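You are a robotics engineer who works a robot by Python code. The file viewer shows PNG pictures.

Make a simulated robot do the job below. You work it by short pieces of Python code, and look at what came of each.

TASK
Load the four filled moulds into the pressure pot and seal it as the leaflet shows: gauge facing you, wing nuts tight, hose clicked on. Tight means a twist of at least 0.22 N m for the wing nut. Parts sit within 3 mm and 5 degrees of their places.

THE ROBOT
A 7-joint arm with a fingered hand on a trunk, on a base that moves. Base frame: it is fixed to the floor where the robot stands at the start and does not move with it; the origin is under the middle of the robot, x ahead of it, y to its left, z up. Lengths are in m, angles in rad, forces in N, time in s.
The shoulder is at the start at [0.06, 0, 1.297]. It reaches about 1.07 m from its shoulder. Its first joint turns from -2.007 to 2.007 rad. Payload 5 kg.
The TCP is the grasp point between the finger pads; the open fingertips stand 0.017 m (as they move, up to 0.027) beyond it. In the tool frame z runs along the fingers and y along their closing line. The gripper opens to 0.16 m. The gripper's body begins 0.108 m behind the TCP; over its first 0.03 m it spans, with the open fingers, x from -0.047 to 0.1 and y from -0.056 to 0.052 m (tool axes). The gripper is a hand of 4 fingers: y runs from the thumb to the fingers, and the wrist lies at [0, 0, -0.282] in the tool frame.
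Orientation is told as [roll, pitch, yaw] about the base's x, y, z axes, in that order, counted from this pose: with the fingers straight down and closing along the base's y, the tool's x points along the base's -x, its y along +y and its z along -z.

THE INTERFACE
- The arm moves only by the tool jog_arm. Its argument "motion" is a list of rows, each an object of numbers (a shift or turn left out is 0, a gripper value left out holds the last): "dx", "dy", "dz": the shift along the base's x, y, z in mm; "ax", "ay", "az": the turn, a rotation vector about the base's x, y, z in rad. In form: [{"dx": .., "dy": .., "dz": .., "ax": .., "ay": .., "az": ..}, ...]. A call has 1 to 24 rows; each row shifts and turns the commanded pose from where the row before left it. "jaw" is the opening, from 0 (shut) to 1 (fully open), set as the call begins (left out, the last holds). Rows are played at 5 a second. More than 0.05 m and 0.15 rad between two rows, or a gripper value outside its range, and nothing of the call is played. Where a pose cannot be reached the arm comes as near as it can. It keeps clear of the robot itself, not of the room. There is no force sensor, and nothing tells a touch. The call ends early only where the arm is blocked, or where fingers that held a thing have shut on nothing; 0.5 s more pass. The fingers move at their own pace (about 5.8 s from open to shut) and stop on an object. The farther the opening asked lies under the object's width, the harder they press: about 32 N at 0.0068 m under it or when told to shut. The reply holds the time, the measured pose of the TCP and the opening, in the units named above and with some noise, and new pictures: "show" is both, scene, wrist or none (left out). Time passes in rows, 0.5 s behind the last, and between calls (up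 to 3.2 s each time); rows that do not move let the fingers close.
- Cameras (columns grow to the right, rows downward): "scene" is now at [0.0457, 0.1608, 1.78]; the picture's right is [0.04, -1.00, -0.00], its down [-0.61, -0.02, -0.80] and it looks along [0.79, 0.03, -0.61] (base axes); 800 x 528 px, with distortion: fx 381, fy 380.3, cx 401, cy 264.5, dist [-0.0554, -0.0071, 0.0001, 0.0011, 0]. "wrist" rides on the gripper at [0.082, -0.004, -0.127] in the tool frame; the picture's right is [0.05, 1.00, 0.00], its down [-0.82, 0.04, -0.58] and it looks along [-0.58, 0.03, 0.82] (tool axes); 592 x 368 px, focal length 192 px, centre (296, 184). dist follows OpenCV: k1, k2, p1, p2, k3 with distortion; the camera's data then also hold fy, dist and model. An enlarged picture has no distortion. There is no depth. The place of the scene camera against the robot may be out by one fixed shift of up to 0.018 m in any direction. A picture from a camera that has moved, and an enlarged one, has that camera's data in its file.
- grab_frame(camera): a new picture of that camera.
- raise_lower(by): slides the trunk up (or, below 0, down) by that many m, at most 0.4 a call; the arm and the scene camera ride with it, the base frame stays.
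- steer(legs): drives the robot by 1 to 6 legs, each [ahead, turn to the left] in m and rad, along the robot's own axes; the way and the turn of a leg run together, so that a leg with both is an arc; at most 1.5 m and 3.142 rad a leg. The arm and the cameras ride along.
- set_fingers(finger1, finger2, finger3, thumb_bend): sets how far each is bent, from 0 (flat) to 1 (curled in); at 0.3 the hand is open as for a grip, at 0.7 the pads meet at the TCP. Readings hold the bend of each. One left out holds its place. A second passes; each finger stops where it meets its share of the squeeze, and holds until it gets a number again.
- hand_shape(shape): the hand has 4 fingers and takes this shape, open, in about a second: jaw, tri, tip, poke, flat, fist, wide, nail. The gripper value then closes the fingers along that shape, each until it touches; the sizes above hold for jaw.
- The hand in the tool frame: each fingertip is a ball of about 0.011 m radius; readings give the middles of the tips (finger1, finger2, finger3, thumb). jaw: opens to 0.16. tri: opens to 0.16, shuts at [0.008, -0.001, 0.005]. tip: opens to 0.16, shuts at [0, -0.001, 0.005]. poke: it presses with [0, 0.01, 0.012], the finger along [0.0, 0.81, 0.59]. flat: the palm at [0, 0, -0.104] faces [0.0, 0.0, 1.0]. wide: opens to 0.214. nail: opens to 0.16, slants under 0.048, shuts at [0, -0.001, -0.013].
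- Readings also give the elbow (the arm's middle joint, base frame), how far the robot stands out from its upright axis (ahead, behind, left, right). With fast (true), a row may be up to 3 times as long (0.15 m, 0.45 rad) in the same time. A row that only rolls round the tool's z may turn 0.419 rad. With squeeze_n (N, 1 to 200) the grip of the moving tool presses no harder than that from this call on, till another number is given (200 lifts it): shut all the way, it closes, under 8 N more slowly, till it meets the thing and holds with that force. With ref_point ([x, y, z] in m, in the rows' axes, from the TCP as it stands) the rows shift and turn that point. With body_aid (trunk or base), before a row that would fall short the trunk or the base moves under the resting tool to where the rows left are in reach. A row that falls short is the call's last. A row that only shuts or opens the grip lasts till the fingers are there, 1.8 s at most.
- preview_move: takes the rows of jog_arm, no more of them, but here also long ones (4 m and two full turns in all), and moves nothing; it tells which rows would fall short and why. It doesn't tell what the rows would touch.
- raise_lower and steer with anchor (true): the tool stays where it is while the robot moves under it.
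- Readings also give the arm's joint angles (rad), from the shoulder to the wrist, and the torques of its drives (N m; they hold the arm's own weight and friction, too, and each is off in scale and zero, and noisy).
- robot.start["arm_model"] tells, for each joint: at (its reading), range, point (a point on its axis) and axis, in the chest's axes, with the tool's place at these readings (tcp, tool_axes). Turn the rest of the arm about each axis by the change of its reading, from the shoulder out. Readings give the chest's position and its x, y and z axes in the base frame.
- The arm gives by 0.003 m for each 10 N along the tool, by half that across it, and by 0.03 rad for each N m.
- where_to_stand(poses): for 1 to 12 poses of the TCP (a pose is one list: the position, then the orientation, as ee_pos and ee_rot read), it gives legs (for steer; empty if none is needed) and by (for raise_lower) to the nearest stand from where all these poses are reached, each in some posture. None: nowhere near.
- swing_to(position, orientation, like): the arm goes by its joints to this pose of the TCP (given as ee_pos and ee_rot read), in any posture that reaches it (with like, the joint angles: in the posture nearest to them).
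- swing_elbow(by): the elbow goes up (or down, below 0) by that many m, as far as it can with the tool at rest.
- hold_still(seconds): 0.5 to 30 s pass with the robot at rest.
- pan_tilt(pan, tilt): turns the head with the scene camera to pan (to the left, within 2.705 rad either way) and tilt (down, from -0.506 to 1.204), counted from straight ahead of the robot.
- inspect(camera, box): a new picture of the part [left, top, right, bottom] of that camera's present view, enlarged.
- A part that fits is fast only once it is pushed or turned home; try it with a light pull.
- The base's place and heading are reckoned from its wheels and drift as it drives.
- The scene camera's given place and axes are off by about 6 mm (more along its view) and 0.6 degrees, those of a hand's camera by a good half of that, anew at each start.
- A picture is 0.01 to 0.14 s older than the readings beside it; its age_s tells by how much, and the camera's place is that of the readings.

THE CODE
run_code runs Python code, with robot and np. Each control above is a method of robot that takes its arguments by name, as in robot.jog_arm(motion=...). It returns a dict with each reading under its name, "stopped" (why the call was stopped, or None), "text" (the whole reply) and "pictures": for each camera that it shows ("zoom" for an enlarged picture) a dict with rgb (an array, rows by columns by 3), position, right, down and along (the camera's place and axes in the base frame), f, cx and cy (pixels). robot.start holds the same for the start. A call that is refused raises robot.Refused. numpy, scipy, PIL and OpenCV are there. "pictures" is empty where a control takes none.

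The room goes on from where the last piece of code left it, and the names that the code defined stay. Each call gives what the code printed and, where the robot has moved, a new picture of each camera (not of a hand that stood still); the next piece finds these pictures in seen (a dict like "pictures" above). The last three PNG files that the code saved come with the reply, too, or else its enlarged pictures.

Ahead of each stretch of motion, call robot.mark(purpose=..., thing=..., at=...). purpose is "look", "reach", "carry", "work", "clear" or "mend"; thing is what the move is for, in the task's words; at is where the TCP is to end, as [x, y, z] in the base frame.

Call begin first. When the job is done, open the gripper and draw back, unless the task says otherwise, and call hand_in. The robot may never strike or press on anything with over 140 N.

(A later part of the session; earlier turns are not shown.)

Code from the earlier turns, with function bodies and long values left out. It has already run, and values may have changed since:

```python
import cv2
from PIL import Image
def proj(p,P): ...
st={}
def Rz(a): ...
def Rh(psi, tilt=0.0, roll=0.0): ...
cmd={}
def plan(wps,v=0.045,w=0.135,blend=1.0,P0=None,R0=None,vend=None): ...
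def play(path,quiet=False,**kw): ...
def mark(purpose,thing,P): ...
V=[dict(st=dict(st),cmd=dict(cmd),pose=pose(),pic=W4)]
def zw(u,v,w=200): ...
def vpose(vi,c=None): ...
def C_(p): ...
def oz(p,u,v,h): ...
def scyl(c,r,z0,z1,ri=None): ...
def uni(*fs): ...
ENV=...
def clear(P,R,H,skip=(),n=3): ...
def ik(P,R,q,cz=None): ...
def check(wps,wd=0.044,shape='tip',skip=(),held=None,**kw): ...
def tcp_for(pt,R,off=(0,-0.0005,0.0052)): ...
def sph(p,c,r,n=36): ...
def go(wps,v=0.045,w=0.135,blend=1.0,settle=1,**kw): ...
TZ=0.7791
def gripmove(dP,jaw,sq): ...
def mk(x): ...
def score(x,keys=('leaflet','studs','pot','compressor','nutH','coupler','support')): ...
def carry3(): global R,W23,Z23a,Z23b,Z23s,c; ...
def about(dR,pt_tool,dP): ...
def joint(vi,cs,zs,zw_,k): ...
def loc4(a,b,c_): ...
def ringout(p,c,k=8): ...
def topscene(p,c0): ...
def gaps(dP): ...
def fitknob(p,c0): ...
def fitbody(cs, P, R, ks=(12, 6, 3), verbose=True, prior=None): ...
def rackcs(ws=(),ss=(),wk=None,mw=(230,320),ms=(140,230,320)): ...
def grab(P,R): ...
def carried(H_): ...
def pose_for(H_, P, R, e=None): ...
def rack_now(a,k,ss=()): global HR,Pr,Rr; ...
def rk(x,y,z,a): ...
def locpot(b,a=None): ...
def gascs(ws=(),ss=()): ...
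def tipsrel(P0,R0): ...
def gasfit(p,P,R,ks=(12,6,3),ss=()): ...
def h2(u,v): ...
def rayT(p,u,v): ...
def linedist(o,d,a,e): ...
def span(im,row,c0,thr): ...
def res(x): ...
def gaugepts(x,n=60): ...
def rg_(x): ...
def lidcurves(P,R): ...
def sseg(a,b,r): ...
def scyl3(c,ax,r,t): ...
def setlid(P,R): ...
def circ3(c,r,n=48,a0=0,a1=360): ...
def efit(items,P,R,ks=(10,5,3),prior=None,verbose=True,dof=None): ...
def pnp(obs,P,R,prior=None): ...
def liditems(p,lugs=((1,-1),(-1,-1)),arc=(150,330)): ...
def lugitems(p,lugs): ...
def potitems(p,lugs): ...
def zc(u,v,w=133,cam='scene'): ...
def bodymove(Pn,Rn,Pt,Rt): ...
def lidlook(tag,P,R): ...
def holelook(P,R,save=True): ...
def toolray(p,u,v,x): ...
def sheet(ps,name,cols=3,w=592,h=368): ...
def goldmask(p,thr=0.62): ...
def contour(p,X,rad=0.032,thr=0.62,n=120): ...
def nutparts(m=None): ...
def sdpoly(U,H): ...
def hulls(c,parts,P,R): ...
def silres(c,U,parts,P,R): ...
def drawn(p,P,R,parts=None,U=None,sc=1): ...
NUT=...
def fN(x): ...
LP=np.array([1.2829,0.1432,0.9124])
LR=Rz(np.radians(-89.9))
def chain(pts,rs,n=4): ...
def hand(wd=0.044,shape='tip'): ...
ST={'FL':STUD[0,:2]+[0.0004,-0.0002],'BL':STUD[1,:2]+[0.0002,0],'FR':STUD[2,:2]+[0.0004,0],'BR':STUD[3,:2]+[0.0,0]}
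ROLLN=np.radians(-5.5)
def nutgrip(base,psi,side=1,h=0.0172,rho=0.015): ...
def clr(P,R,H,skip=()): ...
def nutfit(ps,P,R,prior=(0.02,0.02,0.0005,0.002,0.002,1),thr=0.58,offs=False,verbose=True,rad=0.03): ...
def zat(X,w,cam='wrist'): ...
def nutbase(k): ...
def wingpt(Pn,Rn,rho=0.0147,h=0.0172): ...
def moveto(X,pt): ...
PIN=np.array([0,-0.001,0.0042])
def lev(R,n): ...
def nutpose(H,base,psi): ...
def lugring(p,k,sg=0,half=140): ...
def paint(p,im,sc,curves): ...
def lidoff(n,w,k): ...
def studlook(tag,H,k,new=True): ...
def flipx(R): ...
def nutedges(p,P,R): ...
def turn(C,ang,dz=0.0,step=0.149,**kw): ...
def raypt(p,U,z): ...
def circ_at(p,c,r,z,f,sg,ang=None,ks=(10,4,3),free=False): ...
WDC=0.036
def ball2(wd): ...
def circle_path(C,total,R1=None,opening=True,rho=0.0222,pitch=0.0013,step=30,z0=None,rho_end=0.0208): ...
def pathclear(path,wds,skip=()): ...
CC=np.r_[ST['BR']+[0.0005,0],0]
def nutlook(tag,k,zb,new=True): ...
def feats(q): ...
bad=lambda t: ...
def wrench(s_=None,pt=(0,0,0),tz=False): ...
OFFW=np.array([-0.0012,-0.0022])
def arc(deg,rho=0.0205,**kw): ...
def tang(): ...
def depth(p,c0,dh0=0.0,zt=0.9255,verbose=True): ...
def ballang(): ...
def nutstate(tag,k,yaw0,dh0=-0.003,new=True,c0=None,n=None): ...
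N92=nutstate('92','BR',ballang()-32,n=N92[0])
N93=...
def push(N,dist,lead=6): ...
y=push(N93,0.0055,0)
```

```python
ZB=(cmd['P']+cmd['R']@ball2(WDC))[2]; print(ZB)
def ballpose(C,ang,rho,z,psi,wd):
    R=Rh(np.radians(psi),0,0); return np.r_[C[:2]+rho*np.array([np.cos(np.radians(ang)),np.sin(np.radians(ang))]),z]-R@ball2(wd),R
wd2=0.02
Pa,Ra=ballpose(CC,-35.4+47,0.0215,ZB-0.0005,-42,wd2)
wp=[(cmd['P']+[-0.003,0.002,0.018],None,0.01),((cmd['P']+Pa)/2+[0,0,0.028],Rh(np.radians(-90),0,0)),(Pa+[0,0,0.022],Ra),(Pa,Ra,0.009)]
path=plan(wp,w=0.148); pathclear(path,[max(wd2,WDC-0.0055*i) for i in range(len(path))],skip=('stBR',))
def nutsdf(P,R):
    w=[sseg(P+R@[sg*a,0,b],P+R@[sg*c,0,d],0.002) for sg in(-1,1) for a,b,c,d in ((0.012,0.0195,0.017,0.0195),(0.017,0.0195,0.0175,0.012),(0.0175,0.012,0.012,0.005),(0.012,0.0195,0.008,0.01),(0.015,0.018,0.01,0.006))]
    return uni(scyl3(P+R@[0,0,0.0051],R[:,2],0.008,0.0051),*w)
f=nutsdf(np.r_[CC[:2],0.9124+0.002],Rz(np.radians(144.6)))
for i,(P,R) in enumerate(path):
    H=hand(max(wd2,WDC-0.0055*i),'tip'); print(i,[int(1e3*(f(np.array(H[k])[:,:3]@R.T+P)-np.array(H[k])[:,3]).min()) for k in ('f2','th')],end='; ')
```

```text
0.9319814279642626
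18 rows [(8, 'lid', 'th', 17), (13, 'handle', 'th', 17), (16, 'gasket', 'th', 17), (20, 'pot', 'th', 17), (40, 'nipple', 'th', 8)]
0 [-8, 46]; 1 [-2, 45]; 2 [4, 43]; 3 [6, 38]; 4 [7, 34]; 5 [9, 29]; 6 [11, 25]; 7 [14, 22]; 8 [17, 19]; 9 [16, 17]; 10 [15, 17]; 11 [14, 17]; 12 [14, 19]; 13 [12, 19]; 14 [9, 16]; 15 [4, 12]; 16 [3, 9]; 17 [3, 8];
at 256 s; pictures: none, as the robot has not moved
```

```python
mark('mend','wing nut',Pa)
play(path,jaw=wd2/0.16)
N95=nutstate('95','BR',-35,-0.0033,c0=np.array([0.0005,-0.001])); print(st['fingertips'])
```

```text
t 259.8 stop None | cmd [1.3656 0.2062 0.9377] fk-cmd [-1.6 -0.1 -1.4] ee-cmd [-2.7  1.6 -1.8] rot err [0.004 0.001 0.002] w 0.0203
   q [0.202, 0.291, -0.086, 1.998, -0.23, 0.993, 0.115] tau [-2.13, -17.27, -2.7, -11.62, -0.09, -0.21, 0.18] chest z 1.0869 elbow [ 1.255 -0.101  1.445]
cam-derived minus cmd [-0.3 -0.8 -0.4] [0.0025 0.0038 0.005 ] readings minus cmd [-2.2  0.7 -1.6] [0.0037 0.0005 0.0023]
hub 0.0081 68/68 77/77 stud 89/89 hub top over stud top -3.41 mm
nut [1.3587 0.2157 0.912 ] yaw -34.8 normal [0. 0.] 114/160
ball h 0.0190 rho 0.0190 ang 16 radial 0.0121 behind 0.0146 F [0.1 0.4 1.2] twist -0.005 f2 [-0.0001, 0.0193, 0.0055] stud off [ 1.1 -1.3]
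[[0.0306, 0.1225, -0.013], [-0.0001, 0.0193, 0.0055], [-0.0297, 0.1244, -0.0138], [0.0005, -0.023, 0.0039]]
at 260 s; pictures: scene, wrist, o.png
```

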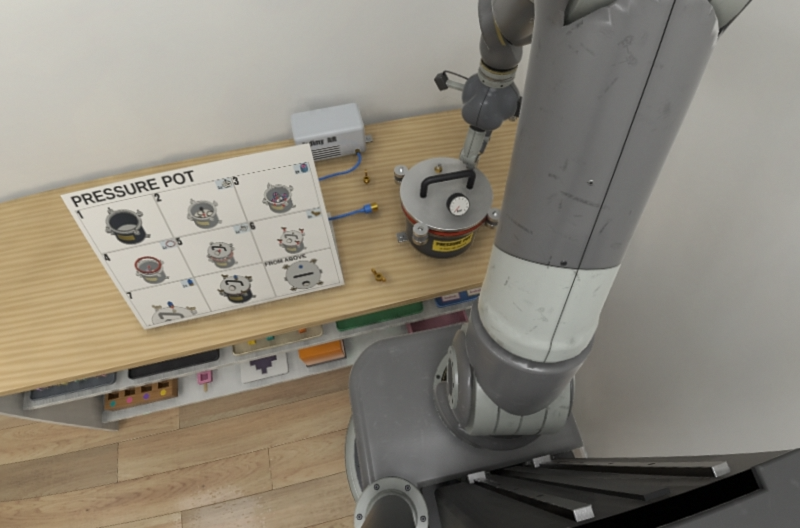

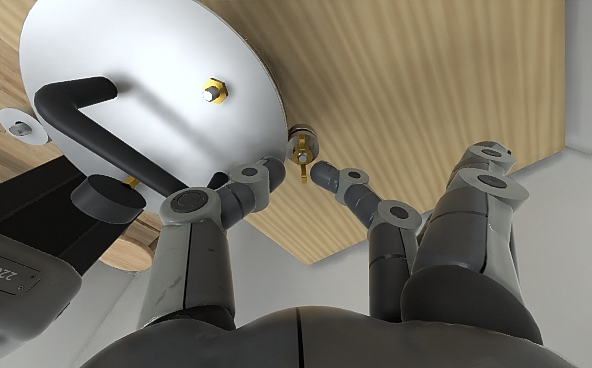

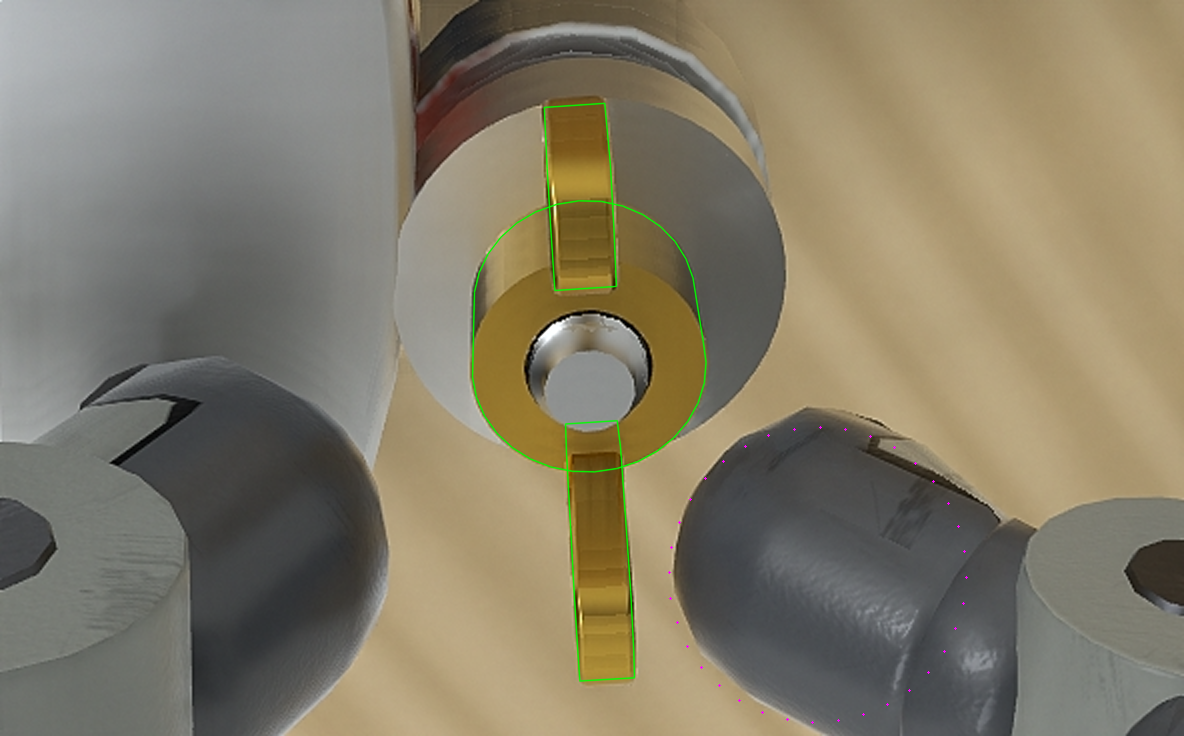

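```python
def uu(a): return np.array([np.cos(np.radians(a)),np.sin(np.radians(a)),0])
mark('work','wing nut',cmd['P']+0.017*uu(-127))
P_=cmd['P']+0.0022*uu(-35)+[0,0,-0.002]
go([(P_+0.002*uu(-125),None,0.004),(P_+0.0115*uu(-125),None,0.0032)],settle=0)
N96=nutstate('96','BR',-37,-0.0033,c0=np.array([0.0005,-0.001]))
```

```text
t 261.5 stop None | cmd [1.3608 0.1956 0.9357] fk-cmd [-0.8  0.9 -0.1] ee-cmd [-0.8  1.8 -1.1] rot err [ 0.008 -0.002  0.001] w 0.0215
   q [0.199, 0.267, -0.086, 2.035, -0.227, 0.972, 0.127] tau [-2.24, -14.24, -1.9, -8.78, 0.08, 0.99, 0.09] chest z 1.0869 elbow [ 1.253 -0.108  1.451]
cam-derived minus cmd [ 0.8 -0.3 -0.5] [ 0.0066 -0.0023  0.0037] readings minus cmd [-0.8  1.3 -0.6] [ 0.0082 -0.0015  0.0011]
hub 0.0081 65/65 81/81 stud 90/90 hub top over stud top -3.30 mm
nut [1.3589 0.2151 0.912 ] yaw -34.5 normal [-0.  0.] 88/160
ball h 0.0159 rho 0.0189 ang 0 radial 0.0155 behind 0.0107 F [-2.2 -3.3 -1.8] twist 0.062 f2 [-0.0003, 0.0254, 0.0074] stud off [ 1.3 -1.9]
at 261 s; pictures: scene, wrist, o.png
```

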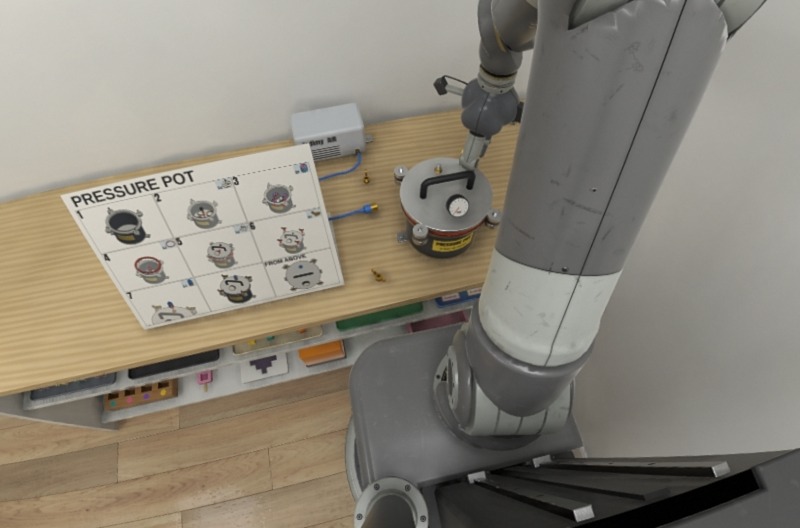

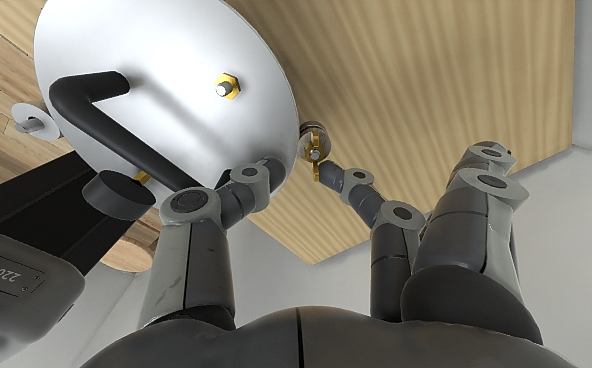

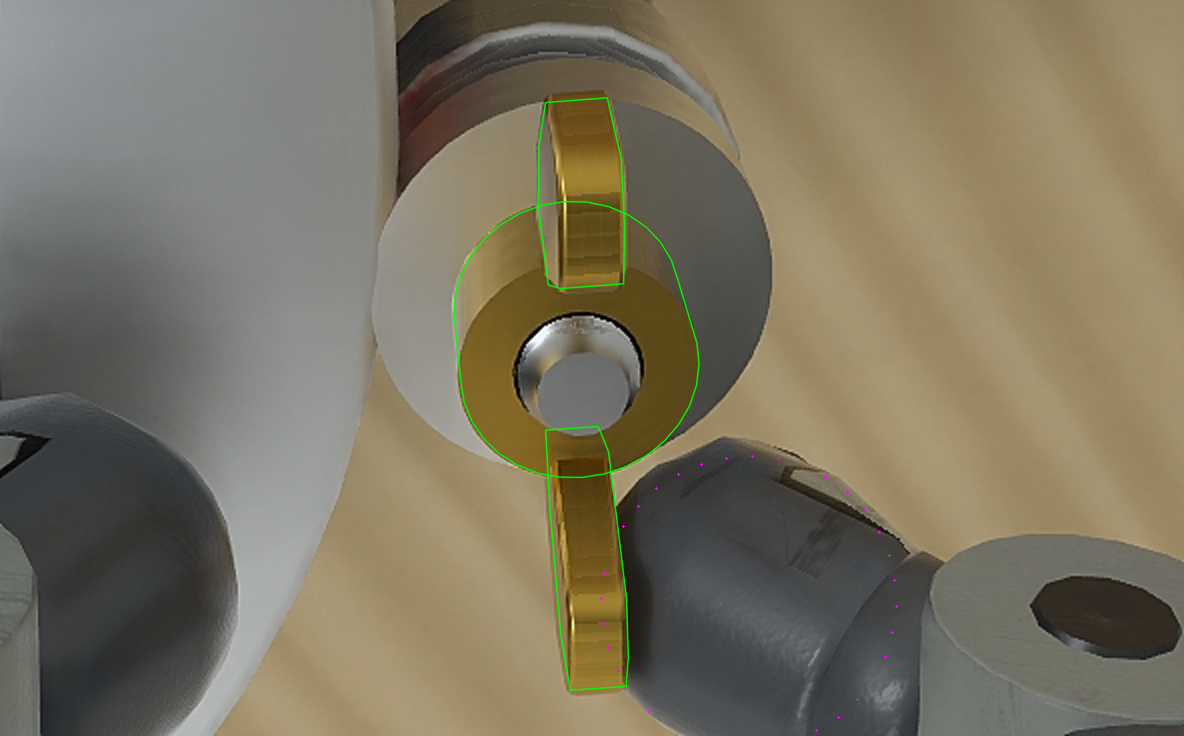

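```python
r=robot.grab_frame(camera='wrist'); print(r['text'][:1500])
```

```text
taken
at 261 s; pictures: none, as the robot has not moved
```

```python
go([(cmd['P']+0.004*uu(-132),None,0.001)],settle=0)
N97=nutstate('97','BR',-37,-0.0033,c0=np.array([0.001,-0.0015])); print(st['fingertips'],st['bend'])
```

```text
t 263.2 stop None | cmd [1.3582 0.1926 0.9357] fk-cmd [0.3 1.9 0.2] ee-cmd [1.4 2.7 0.6] rot err [ 0.009 -0.005  0.004] w 0.0212
   q [0.195, 0.26, -0.086, 2.044, -0.23, 0.967, 0.133] tau [-2.8, -13.3, -1.12, -5.01, 0.36, 2.94, 0.17] chest z 1.0869 elbow [ 1.252 -0.108  1.451]
cam-derived minus cmd [ 2.7  2.6 -0.1] [ 0.0082 -0.0039  0.0057] readings minus cmd [0.8 2.3 0.4] [ 0.0089 -0.0053  0.0042]
hub 0.0081 66/66 79/79 stud 86/86 hub top over stud top -3.30 mm
nut [1.3586 0.2148 0.912 ] yaw -36.0 normal [-0.  0.] 86/160
ball h 0.0167 rho 0.0182 ang -3 radial 0.0153 behind 0.0099 F [ -6.  -10.2  -0.9] twist 0.183 f2 [-0.0003, 0.0254, 0.0074] stud off [ 1.  -2.2]
[[0.0306, 0.1225, -0.013], [-0.0003, 0.0254, 0.0074], [-0.0297, 0.1244, -0.0138], [0.0005, -0.023, 0.0039]] [0.02, 0.63, 0.02, 0.65]
at 263 s; pictures: scene, wrist, o.png
```

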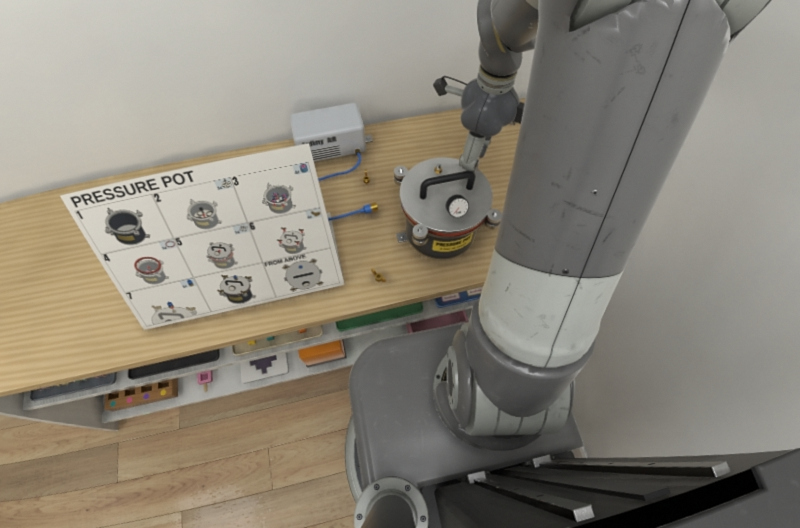

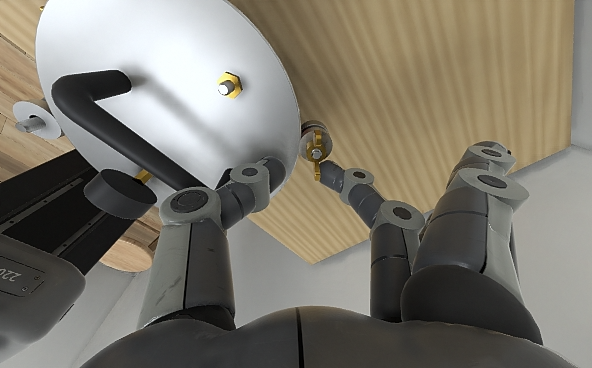

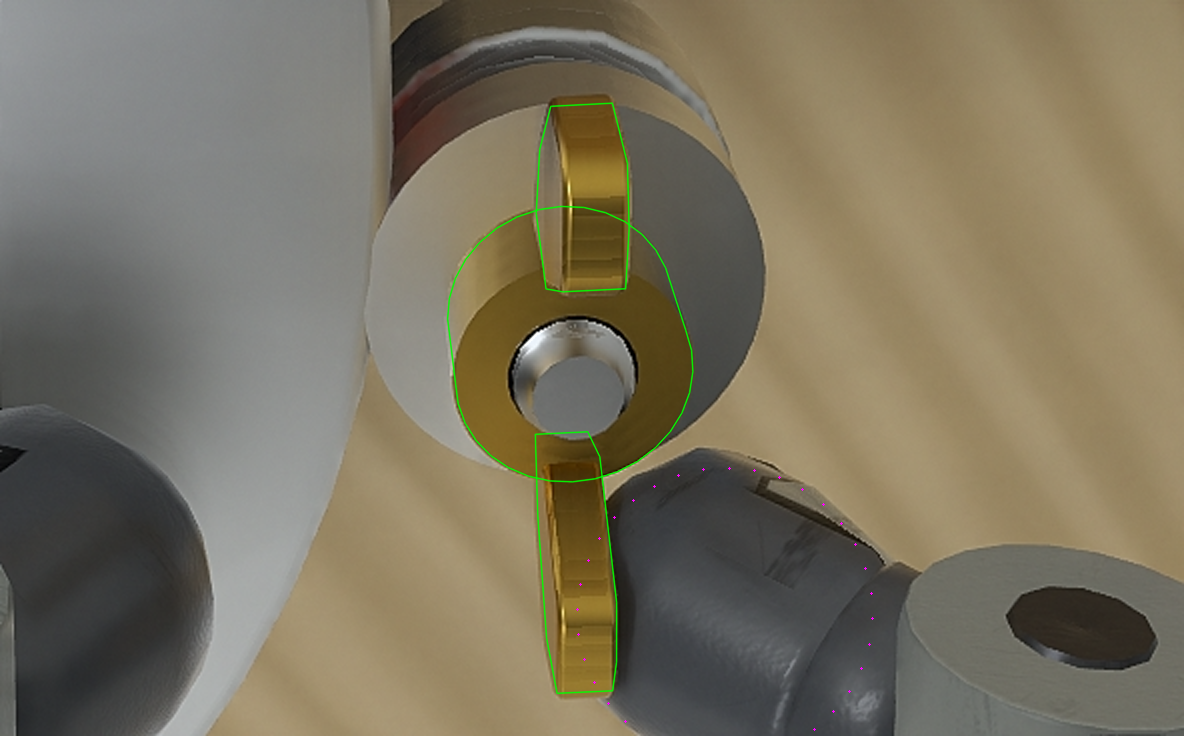

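```python
go([(cmd['P']+0.005*uu(-122),None,0.0017)],settle=0)
N98=nutstate('98','BR',-44,-0.0033,c0=np.array([0.001,-0.0015])); print(st['fingertips'],st['bend'])
```

```text
t 264.7 stop None | cmd [1.3555 0.1883 0.9357] fk-cmd [2.4 4.4 0.9] ee-cmd [ 3.6  5.7 -0.7] rot err [ 0.009 -0.005  0.001] w 0.0201
   q [0.194, 0.255, -0.087, 2.049, -0.23, 0.967, 0.136] tau [-3.9, -12.8, -0.09, -1.9, 0.49, 4.49, 0.0] chest z 1.0874 elbow [ 1.249 -0.112  1.448]
cam-derived minus cmd [ 4.9  5.2 -0.7] [ 0.0065 -0.0051  0.0037] readings minus cmd [3.  5.1 0.1] [ 0.0089 -0.0052  0.0007]
hub 0.0081 62/62 80/80 stud 89/89 hub top over stud top -3.30 mm
nut [1.3588 0.2151 0.912 ] yaw -44.3 normal [-0. -0.] 104/160
ball h 0.0163 rho 0.0162 ang -14 radial 0.0141 behind 0.0081 F [ -9.2 -15.6  -0. ] twist 0.256 f2 [0.0003, 0.0233, 0.0075] stud off [ 1.2 -1.9]
[[0.0306, 0.1225, -0.013], [0.0003, 0.0233, 0.0075], [-0.0297, 0.1244, -0.0138], [0.0005, -0.023, 0.0039]] [0.02, 0.63, 0.02, 0.66]
at 265 s; pictures: scene, wrist, o.png
```

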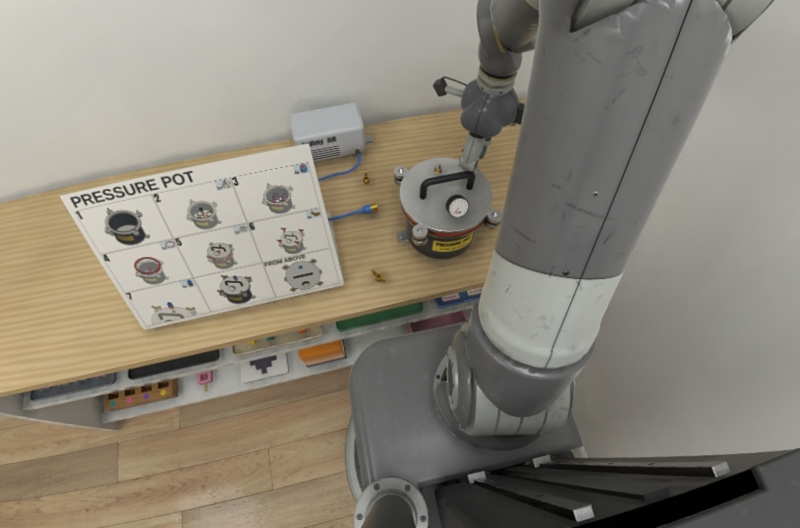

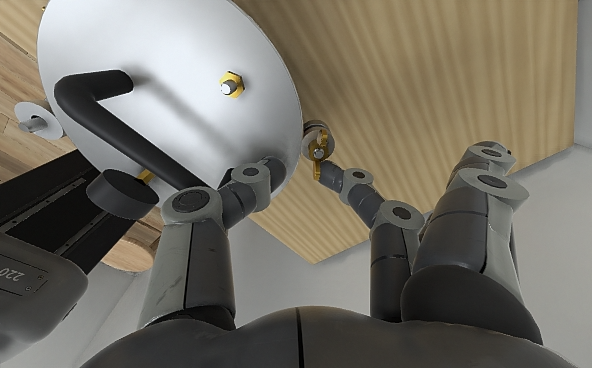

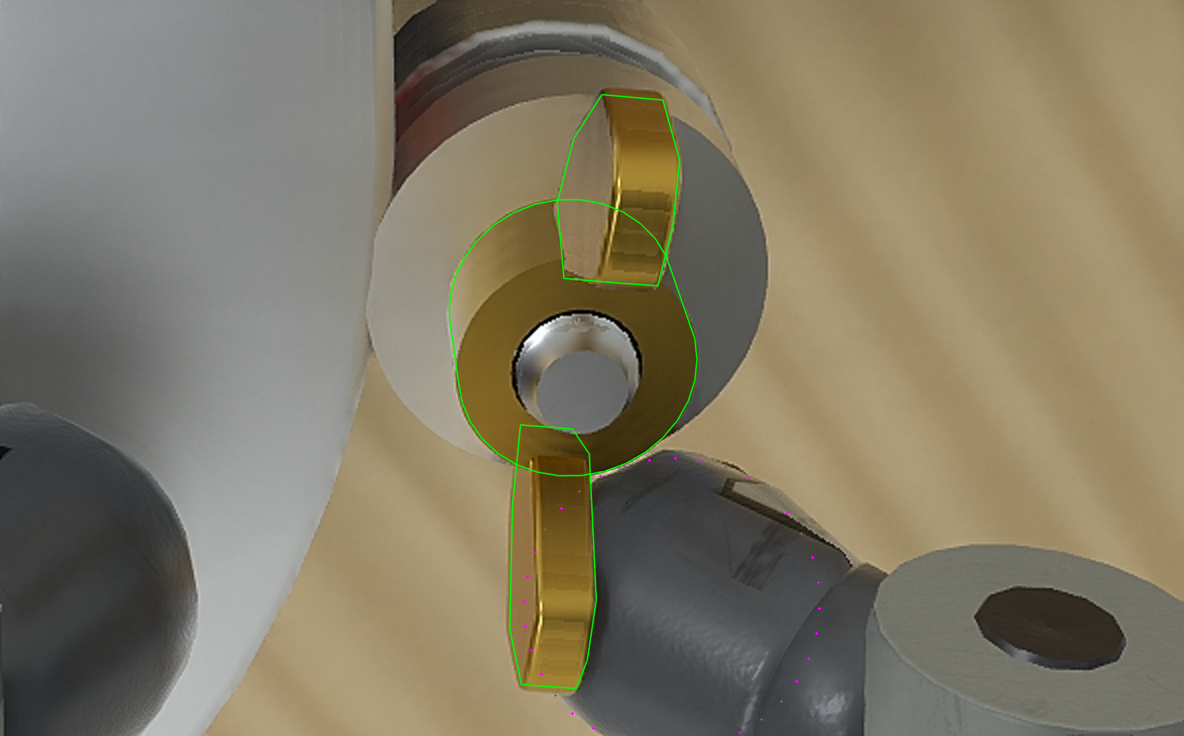

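```python
go([(cmd['P']+0.0055*uu(-136),None,0.0019)],settle=0)
N99=nutstate('99','BR',-55,-0.0033,c0=np.array([0.001,-0.0015])); print(st['fingertips'],st['bend'])
```

```text
t 266.2 stop None | cmd [1.3515 0.1845 0.9357] fk-cmd [5.4 7.3 1.2] ee-cmd [ 7.4  9.2 -0.8] rot err [ 0.007 -0.005 -0.001] w 0.0193
   q [0.192, 0.253, -0.087, 2.051, -0.232, 0.969, 0.14] tau [-5.05, -12.25, 0.86, 1.56, 1.13, 6.46, -0.02] chest z 1.0874 elbow [ 1.25  -0.112  1.453]
cam-derived minus cmd [ 8.   7.3 -0.9] [ 0.0057 -0.0039 -0.0021] readings minus cmd [6.4 8.2 0.2] [ 0.0069 -0.0051 -0.0012]
hub 0.0081 61/61 80/80 stud 90/90 hub top over stud top -3.22 mm
nut [1.3582 0.2144 0.912 ] yaw -50.7 normal [-0.  0.] 106/160
ball h 0.0163 rho 0.0163 ang -20 radial 0.0140 behind 0.0083 F [-14.1 -21.8   1.3] twist 0.363 f2 [-0.0002, 0.0221, 0.0074] stud off [ 0.6 -2.6]
[[0.0306, 0.1225, -0.013], [-0.0002, 0.0221, 0.0074], [-0.0297, 0.1244, -0.0138], [0.0005, -0.023, 0.0039]] [0.02, 0.64, 0.02, 0.65]
at 266 s; pictures: scene, wrist, o.png
```

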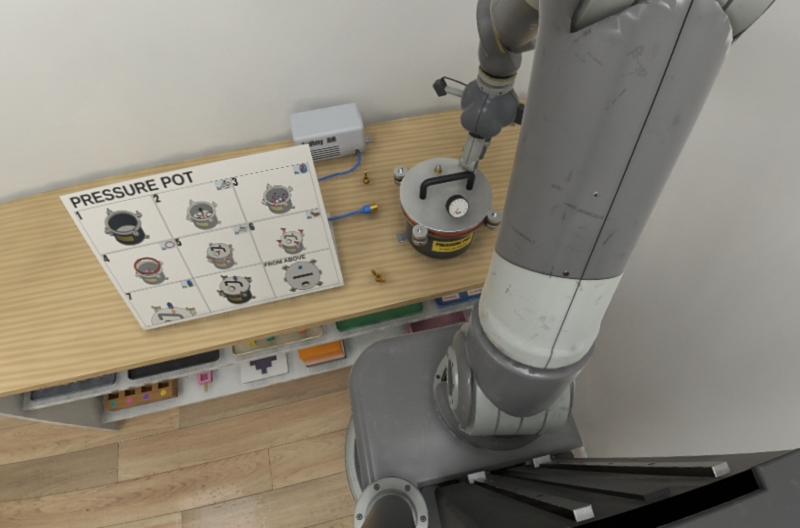

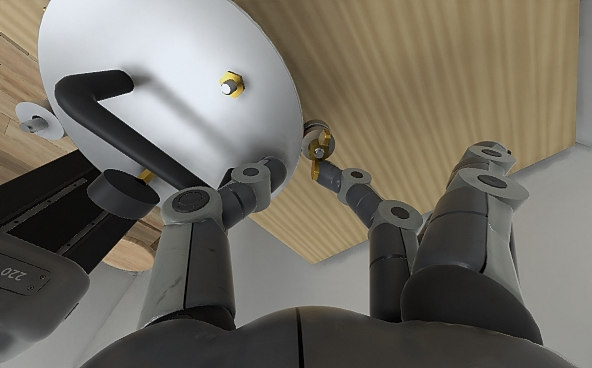

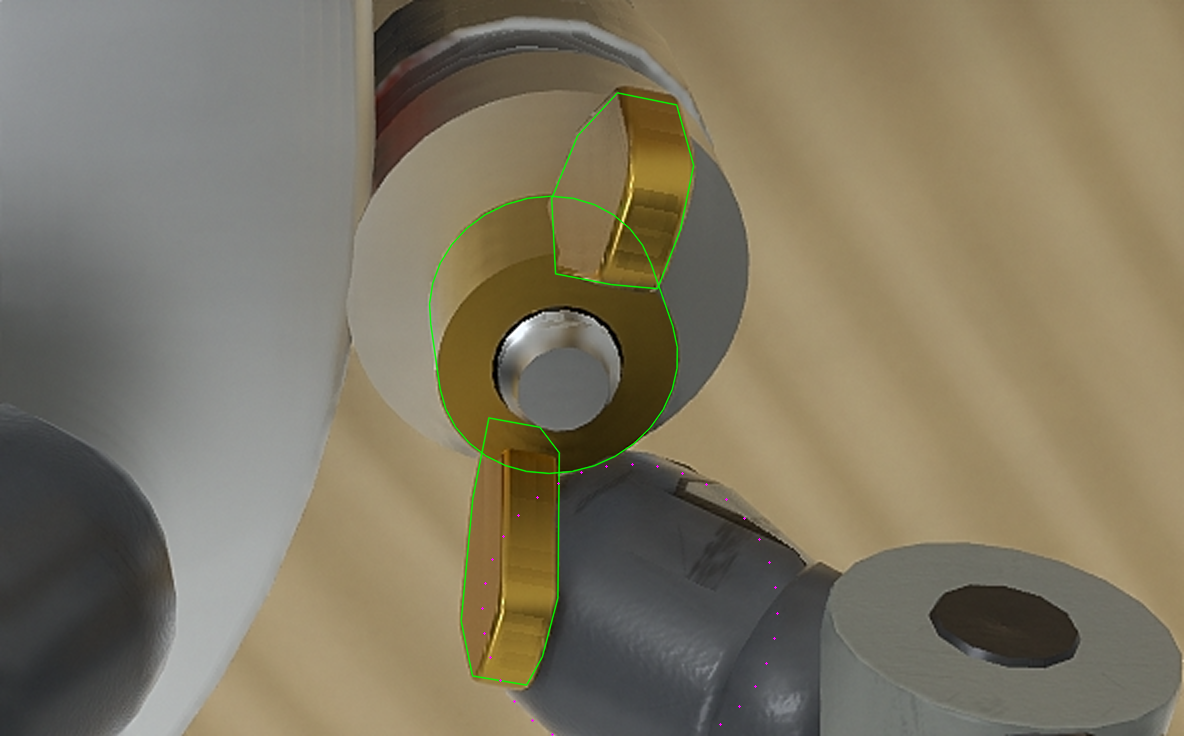

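```python
ENV['nutBR']=scyl(ST['BR'],0.02,0.9124,0.9345)
def nutgrip(base,psi,side=1,h=0.0172,rho=0.0145,roll=None,tilt=0.0):
    R=Rh(psi,tilt,ROLLN if roll is None else roll); pt=np.array(base,float)+[0,0,h]+side*rho*np.array([np.cos(psi),np.sin(psi),0])
    return tcp_for(pt,R,PIN),R
q=np.array(st['joint angles'])
for k in 'FHC':
    for ps in (NUT[k][2],NUT[k][2]-np.pi):
        for side in (1,-1):
            P_,R_=nutgrip(nutbase(k),ps,side); E=dict(ENV); ENV.pop('nut'+k); ENV.pop('table')
            c=clear(P_,R_,hand(0.018,'droop'),n=3); ENV.update(E)
            qq=q.copy()
            for Pp,Rp in plan([(P_+[0,0,0.1],Rh(ps/2,0,0)),(P_,R_)]): qq=ik(Pp,Rp,qq)[0]
            print(k,round(np.degrees(ps)),side,c,np.round(qq,2))
```

```text
F 124 1 [(8, 'lid', 'palm'), (15, 'leaflet', 'f3'), (17, 'stFL', 'palm')] [-0.27  0.34  0.02  2.47  0.12  0.44 -2.24]
F 124 -1 [(2, 'lid', 'palm'), (11, 'stFL', 'palm'), (24, 'pot', 'th')] [-0.25  0.3   0.01  2.54  0.16  0.4  -2.29]
F -56 1 [(-13, 'pot', 'f3'), (-6, 'rackin', 'f3'), (11, 'stFL', 'f3')] [-0.49  0.28 -0.06  2.58 -0.37  0.31  1.57]
F -56 -1 [(-12, 'pot', 'f3'), (-12, 'rackin', 'f3'), (-2, 'leaflet', 'cam')] [-0.51  0.32 -0.07  2.51 -0.33  0.36  1.53]
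H 81 1 [(16, 'compressor', 'f3'), (37, 'lid', 'cam'), (44, 'stBL', 'cam')] [-0.09  0.72  0.03  1.7  -0.09  0.81 -1.64]
H 81 -1 [(22, 'lid', 'palm'), (32, 'stBL', 'palm'), (45, 'compressor', 'f3')] [-0.1   0.67  0.03  1.81 -0.07  0.75 -1.62]
H -99 1 [(25, 'pot', 'f3'), (32, 'lid', 'f3'), (36, 'stBL', 'f3')] [-0.31  0.7  -0.12  1.75 -0.24  0.84  1.7 ]
H -99 -1 [(40, 'compressor', 'palm'), (52, 'pot', 'f3'), (57, 'lid', 'f3')] [-0.29  0.75 -0.12  1.65 -0.25  0.9   1.66]
C 121 1 [(-6, 'compressor', 'th'), (26, 'wallB', 'wrist'), (83, 'support', 'f1')] [-0.38  1.08  0.05  1.   -0.29  1.28 -2.14]
C 121 -1 [(-21, 'compressor', 'th'), (50, 'wallB', 'wrist'), (58, 'support', 'f1')] [-0.37  0.99  0.05  1.17 -0.26  1.17 -2.11]
C -59 1 [(-35, 'compressor', 'f1'), (26, 'wallB', 'f1'), (84, 'support', 'palm')] [-0.52  0.97 -0.08  1.21 -0.33  1.11  1.18]
C -59 -1 [(-54, 'compressor', 'f3'), (1, 'wallB', 'f1'), (109, 'support', 'palm')] [-0.52  1.05 -0.08  1.05 -0.36  1.21  1.14]
at 266 s; pictures: none, as the robot has not moved
```

```python
for tl in (0,-4,-8):
    for ro in (-5.5,-3.5):
        P_,R_=nutgrip(nutbase('F'),NUT['F'][2],1,roll=np.radians(ro),tilt=np.radians(tl)); print(tl,ro,end=' ')
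        pathclear([(P_+[0,0,z],R_) for z in np.arange(0,0.2,0.01)],[0.02]*20,skip=('nutF','table'))
GP,GR=nutgrip(nutbase('F'),NUT['F'][2],1,roll=np.radians(-5),tilt=np.radians(-3))
Pb=cmd['P']+0.018*uu(52)
wp=[(Pb,None,0.009),(Pb+[0,0,0.035],None,0.02),((1.33,0.19,1.02),Rh(np.radians(-15),0,0)),((1.15,0.08,1.01),Rh(np.radians(105),0,-0.05)),(GP+[0,0,0.16],GR,0.03),(GP+[0.0015,0,0.025],GR,0.03)]
E=dict(ENV); ENV.pop('nutBR'); ENV.pop('stBR'); check(wp,wd=0.02,shape='tip',w=0.148); ENV.update(E)
```

```text
0 -5.5 20 rows [(8, 'lid', 'palm', 0), (17, 'stFL', 'palm', 0), (20, 'pot', 'th', 4), (21, 'gasket', 'th', 5), (30, 'leaflet', 'f2', 0), (61, 'handle', 'th', 9)]
0 -3.5 20 rows [(12, 'lid', 'palm', 0), (21, 'stFL', 'palm', 0), (22, 'pot', 'th', 4), (23, 'gasket', 'th', 5), (29, 'leaflet', 'f2', 0), (63, 'handle', 'th', 10)]
-4 -5.5 20 rows [(13, 'lid', 'palm', 0), (21, 'pot', 'th', 4), (22, 'gasket', 'th', 5), (23, 'stFL', 'palm', 0), (29, 'leaflet', 'f2', 0), (62, 'handle', 'th', 10)]
-4 -3.5 20 rows [(17, 'lid', 'palm', 0), (23, 'pot', 'th', 4), (24, 'gasket', 'th', 5), (26, 'stFL', 'palm', 0), (28, 'leaflet', 'f2', 0), (63, 'handle', 'th', 10)]
-8 -5.5 20 rows [(20, 'lid', 'palm', 0), (22, 'pot', 'th', 4), (23, 'gasket', 'th', 5), (24, 'leaflet', 'palm', 0), (29, 'stFL', 'palm', 0), (62, 'handle', 'th', 10)]
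-8 -3.5 20 rows [(22, 'leaflet', 'box', 0), (23, 'lid', 'palm', 0), (24, 'pot', 'th', 4), (25, 'gasket', 'th', 5), (32, 'stFL', 'palm', 0), (64, 'handle', 'th', 11)]
30 rows; clearance [(-6, 'handle', 'th', 0), (6, 'lid', 'th', 0), (6, 'nutF', 'th', 29), (16, 'gasket', 'f2', 0), (19, 'pot', 'th', 1), (26, 'stFL', 'palm', 29)]
   q end [-0.34  0.29 -0.04  2.43  0.01  0.59 -2.18  0.  ] min [-0.35 -0.14 -0.09  1.98 -0.32  0.59 -2.21  0.  ] max [ 0.2   0.29 -0.04  2.43  0.01  1.21  0.14  0.  ]
30 rows: every row is in reach
at 266 s; pictures: scene, wrist
```

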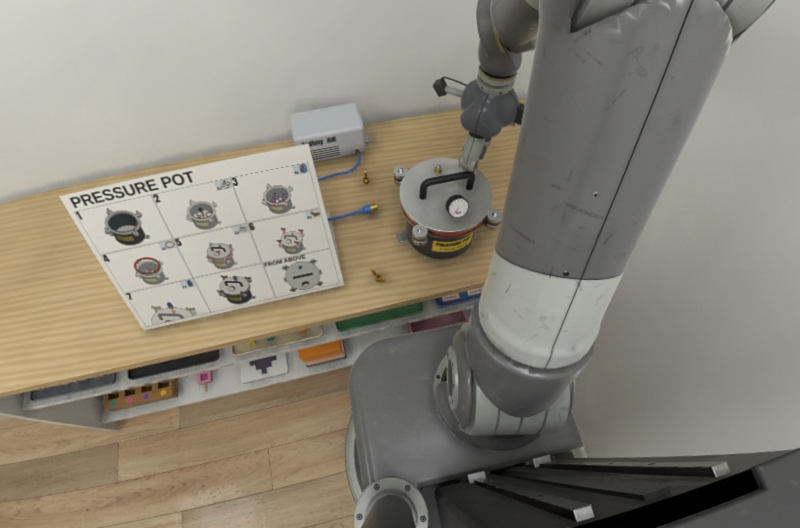

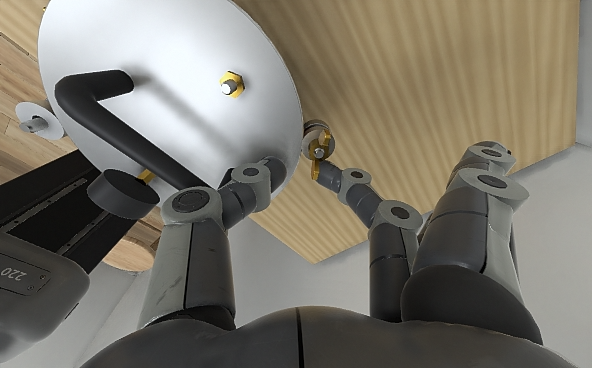

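```python
Pv,Rv=vpose(len(V)-1); Pt=Pv-np.array([0.0006,-0.0026,0.001]); print(clear(Pt,Rv,hand(0.02,'tip'),n=4))
a=zat(LP+LR@[0,0.048,0.05],50,'scene'); b=zw(225,190,150)
Image.fromarray(a['rgb']).save('o.png'); Image.fromarray(b['rgb']).resize((1184,736),Image.BICUBIC).save('o2.png')
print([type(v) for v in V[-1].items()][:2], V[-1].keys())
for n_ in (N95,N96,N97,N98,N99):
    Pv,Rv=vpose(n_[0]['vi']); Pt=Pv-np.r_[n_[1][:2]-ST['BR'],0.001]; print(Pt.round(4),clear(Pt,Rv,hand(0.02,'tip'),n=6),n_[6].round(1))
```

```text
[(-15, 'nutBR', 'f2'), (1, 'handle', 'th'), (1, 'stBR', 'f2'), (5, 'lid', 'th')]
[<class 'tuple'>, <class 'tuple'>] dict_keys(['name', 'st', 'cmd', 'pose', 'pic'])
[1.363  0.2078 0.9355] [(-11, 'nutBR', 'f2'), (6, 'lid', 'th'), (6, 'stBR', 'f2'), (13, 'handle', 'th'), (14, 'gasket', 'th'), (17, 'pot', 'th')] [0.1 0.4 1.2]
[1.3593 0.1983 0.9341] [(-15, 'nutBR', 'f2'), (1, 'stBR', 'f2'), (4, 'handle', 'th'), (4, 'lid', 'th'), (13, 'gasket', 'th'), (16, 'pot', 'th')] [-2.2 -3.3 -1.8]
[1.3587 0.1971 0.9349] [(-15, 'nutBR', 'f2'), (1, 'stBR', 'f2'), (3, 'handle', 'th'), (5, 'lid', 'th'), (14, 'gasket', 'th'), (17, 'pot', 'th')] [ -6.  -10.2  -0.9]
[1.358  0.1954 0.9345] [(-15, 'nutBR', 'f2'), (1, 'handle', 'th'), (1, 'stBR', 'f2'), (5, 'lid', 'th'), (14, 'gasket', 'th'), (17, 'pot', 'th')] [ -9.2 -15.6  -0. ]
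[1.3579 0.1951 0.9345] [(-15, 'nutBR', 'f2'), (1, 'handle', 'th'), (1, 'stBR', 'f2'), (5, 'lid', 'th'), (14, 'gasket', 'th'), (17, 'pot', 'th')] [-14.1 -21.8   1.3]
at 266 s; pictures: o.png, o2.png
```

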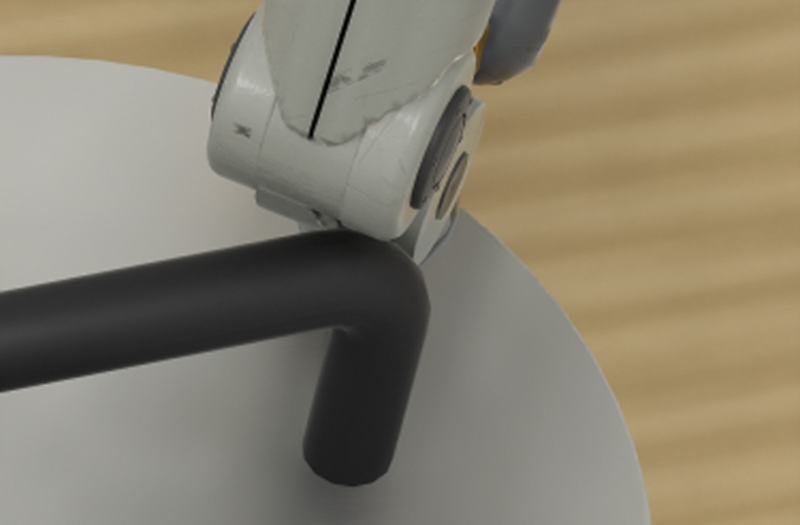

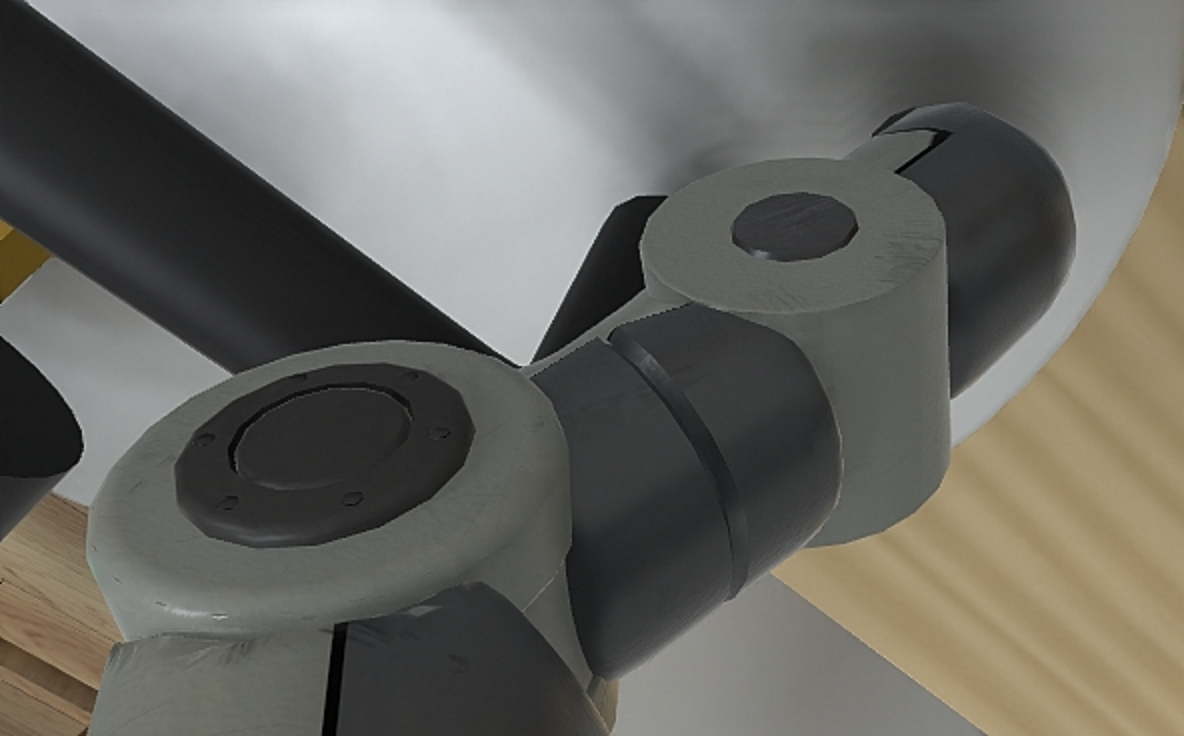

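```python
TRK=np.array([0.0022,-0.0012,0.0022])
def pushpose(k,w,over,psi,radial=0.015,h=0.016,bt=(0,0.023,0.0074),trk=None):
    """hand pose with the pad on the wing at heading w, commanded 'over' beyond it"""
    R=Rh(np.radians(psi),0,0); b=np.r_[ST[k],0.9122+h]+radial*uu(w)+(over-0.009)*uu(w-90)
    return b+(TRK if trk is None else trk)-R@np.array(bt),R
for w_ in (-51,-65):
    P_,R_=pushpose('BR',w_,0,-70,trk=np.zeros(3)); print(clear(P_,R_,hand(0.02,'tip'),n=7))
P1,R1=pushpose('BR',-51,0.001,-50); P2,R2=pushpose('BR',-51,0.003,-70); P3,R3=pushpose('BR',-51,0.0065,-70)
mark('mend','wing nut',P3)
go([(P1,R1,0.005),(P2,R2,0.004),(P3,R3,0.0015)],settle=1,w=0.13)
N100=nutstate('100','BR',-52,-0.0033,c0=np.array([0.0005,-0.002])); print(st['fingertips'],st['bend'])
def trueclear(N,k,wd):
    Pv,Rv=vpose(N[0]['vi']); Pt=Pv-np.r_[N[1][:2]-ST[k],0.001]; print([c for c in clear(Pt,Rv,hand(wd,'tip'),n=7) if c[1] not in('nut'+k,'st'+k)])
trueclear(N100,'BR',0.02)
```

```text
[(-15, 'nutBR', 'f2'), (2, 'stBR', 'f2'), (6, 'lid', 'th'), (15, 'gasket', 'th'), (18, 'pot', 'th'), (25, 'handle', 'th'), (27, 'nipple', 'th')]
[(-15, 'nutBR', 'f2'), (2, 'stBR', 'f2'), (6, 'lid', 'th'), (16, 'gasket', 'th'), (19, 'pot', 'th'), (21, 'handle', 'th'), (26, 'nipple', 'th')]
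t 268.9 stop None | cmd [1.3496 0.1979 0.9378] fk-cmd [ 4.1  0.5 -2.1] ee-cmd [ 5.5  1.  -2.5] rot err [ 0.003 -0.005  0.004] w 0.0201
   q [0.115, 0.271, -0.161, 2.032, -0.209, 0.979, 0.609] tau [-8.57, -16.42, 3.59, -6.87, 2.55, 3.36, 0.19] chest z 1.0874 elbow [ 1.243 -0.102  1.449]
cam-derived minus cmd [ 7.6 -0.7 -2.1] [ 0.0026 -0.0039  0.0063] readings minus cmd [ 4.8  0.8 -2.3] [ 0.0025 -0.005   0.0039]
hub 0.0081 67/67 67/67 stud 88/88 hub top over stud top -3.47 mm
nut [1.3577 0.2135 0.912 ] yaw -61.9 normal [-0. -0.] 72/160
ball h 0.0186 rho 0.0183 ang -31 radial 0.0157 behind 0.0095 F [-16.  -6.   4.] twist 0.260 f2 [-0.0006, 0.019, 0.0051] stud off [ 0.1 -3.5]
[[0.0306, 0.1225, -0.013], [-0.0006, 0.019, 0.0051], [-0.0297, 0.1244, -0.0138], [0.0005, -0.023, 0.0039]] [0.02, 0.66, 0.02, 0.65]
[(5, 'lid', 'th'), (14, 'gasket', 'th'), (16, 'pot', 'th'), (23, 'handle', 'th'), (29, 'nipple', 'th')]
at 269 s; pictures: scene, wrist, o.png
```

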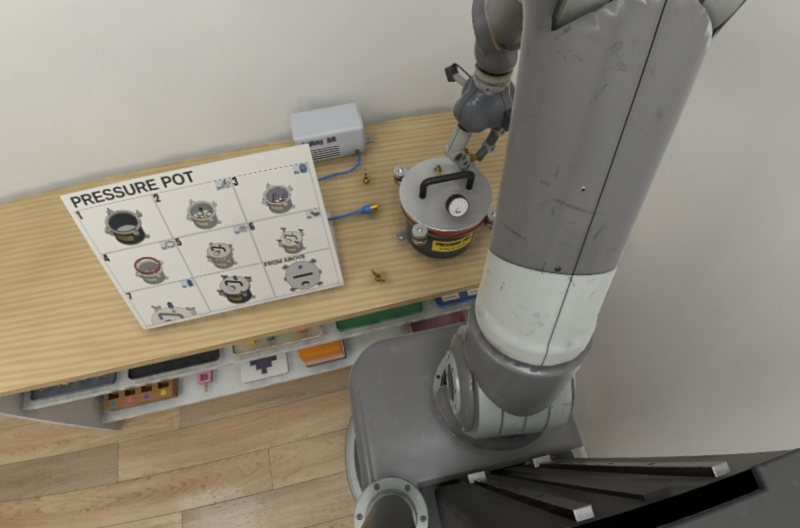

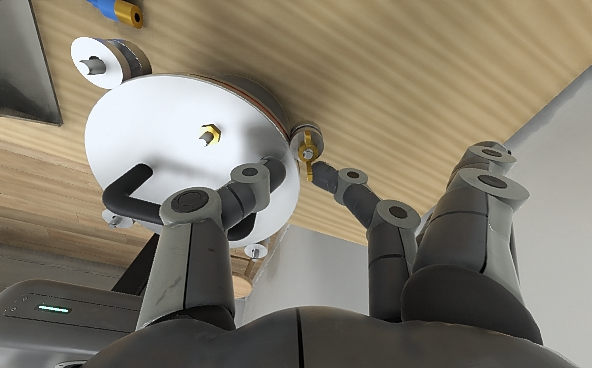

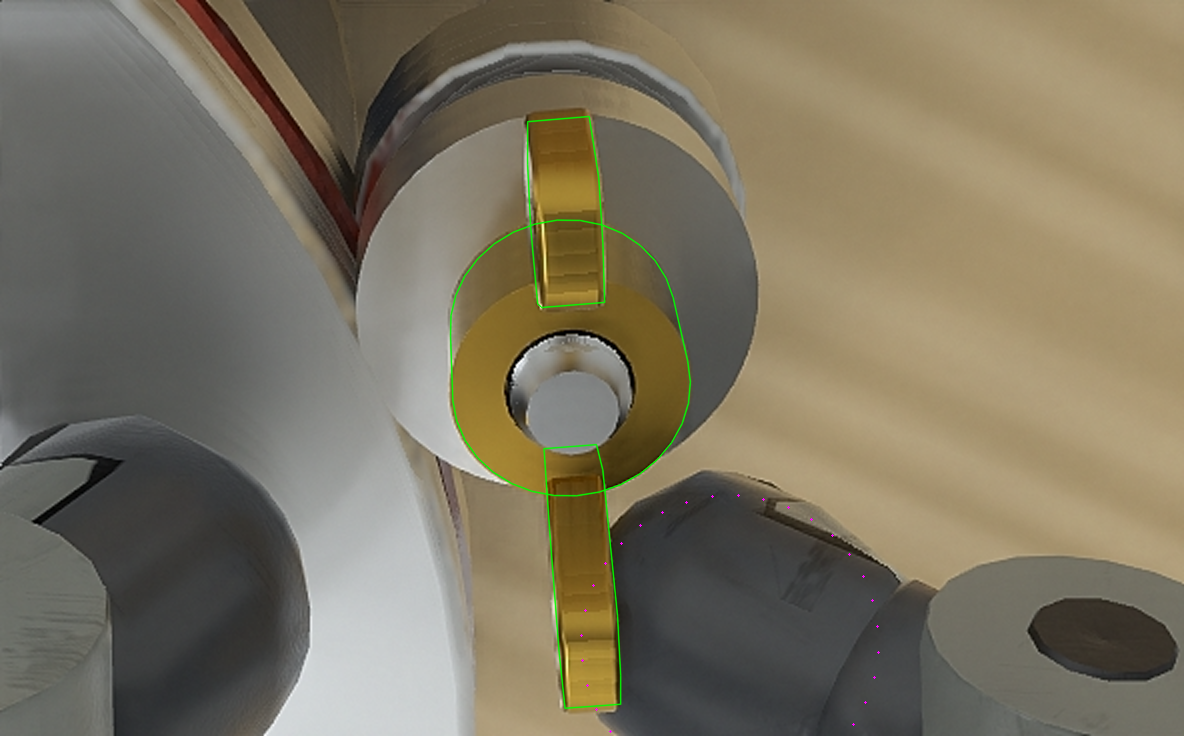

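```python
BT=(0,0.0195,0.006); TRK=np.array([0.0015,-0.0012,0.0015])
path=[pushpose('BR',w_,o_,w_-7,radial=0.0147,bt=BT) for w_,o_ in ((-67,0.0072),(-72,0.0075),(-77,0.0078),(-82,0.0081),(-87,0.0085))]
print((path[0][0]-cmd['P'])*1e3); mark('work','wing nut',path[-1][0])
play(path+[path[-1]])
N101=nutstate('101','BR',-85,-0.0034,c0=np.array([0.0,-0.003])); trueclear(N101,'BR',0.02)
```

```text
[-1.8137 -0.2527 -2.1   ]
t 270.6 stop None | cmd [1.341  0.2025 0.9357] fk-cmd [ 5.1 -1.   0. ] ee-cmd [ 6.4 -0.2 -1.2] rot err [ 0.005 -0.008  0.001] w 0.0204
   q [0.075, 0.272, -0.185, 2.032, -0.201, 0.976, 1.044] tau [-9.97, -13.65, 4.76, -8.17, 3.22, 2.28, 0.18] chest z 1.0873 elbow [ 1.238 -0.103  1.448]
cam-derived minus cmd [ 7.1 -3.  -1. ] [ 0.0053 -0.0074  0.0043] readings minus cmd [ 5.7 -0.6 -0.6] [ 0.0046 -0.0075  0.0008]
hub 0.0081 73/73 86/86 stud 90/90 hub top over stud top -3.60 mm
nut [1.3563 0.2144 0.9119] yaw -82.7 normal [-0.  0.] 66/160
ball h 0.0172 rho 0.0181 ang -50 radial 0.0152 behind 0.0099 F [-16.6   0.3  -3.3] twist 0.245 f2 [0.0009, 0.0209, 0.006] stud off [-1.2 -2.6]
[(4, 'lid', 'th'), (12, 'gasket', 'th'), (16, 'pot', 'th'), (21, 'nipple', 'th'), (41, 'handle', 'th')]
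at 271 s; pictures: scene, wrist, o.png
```

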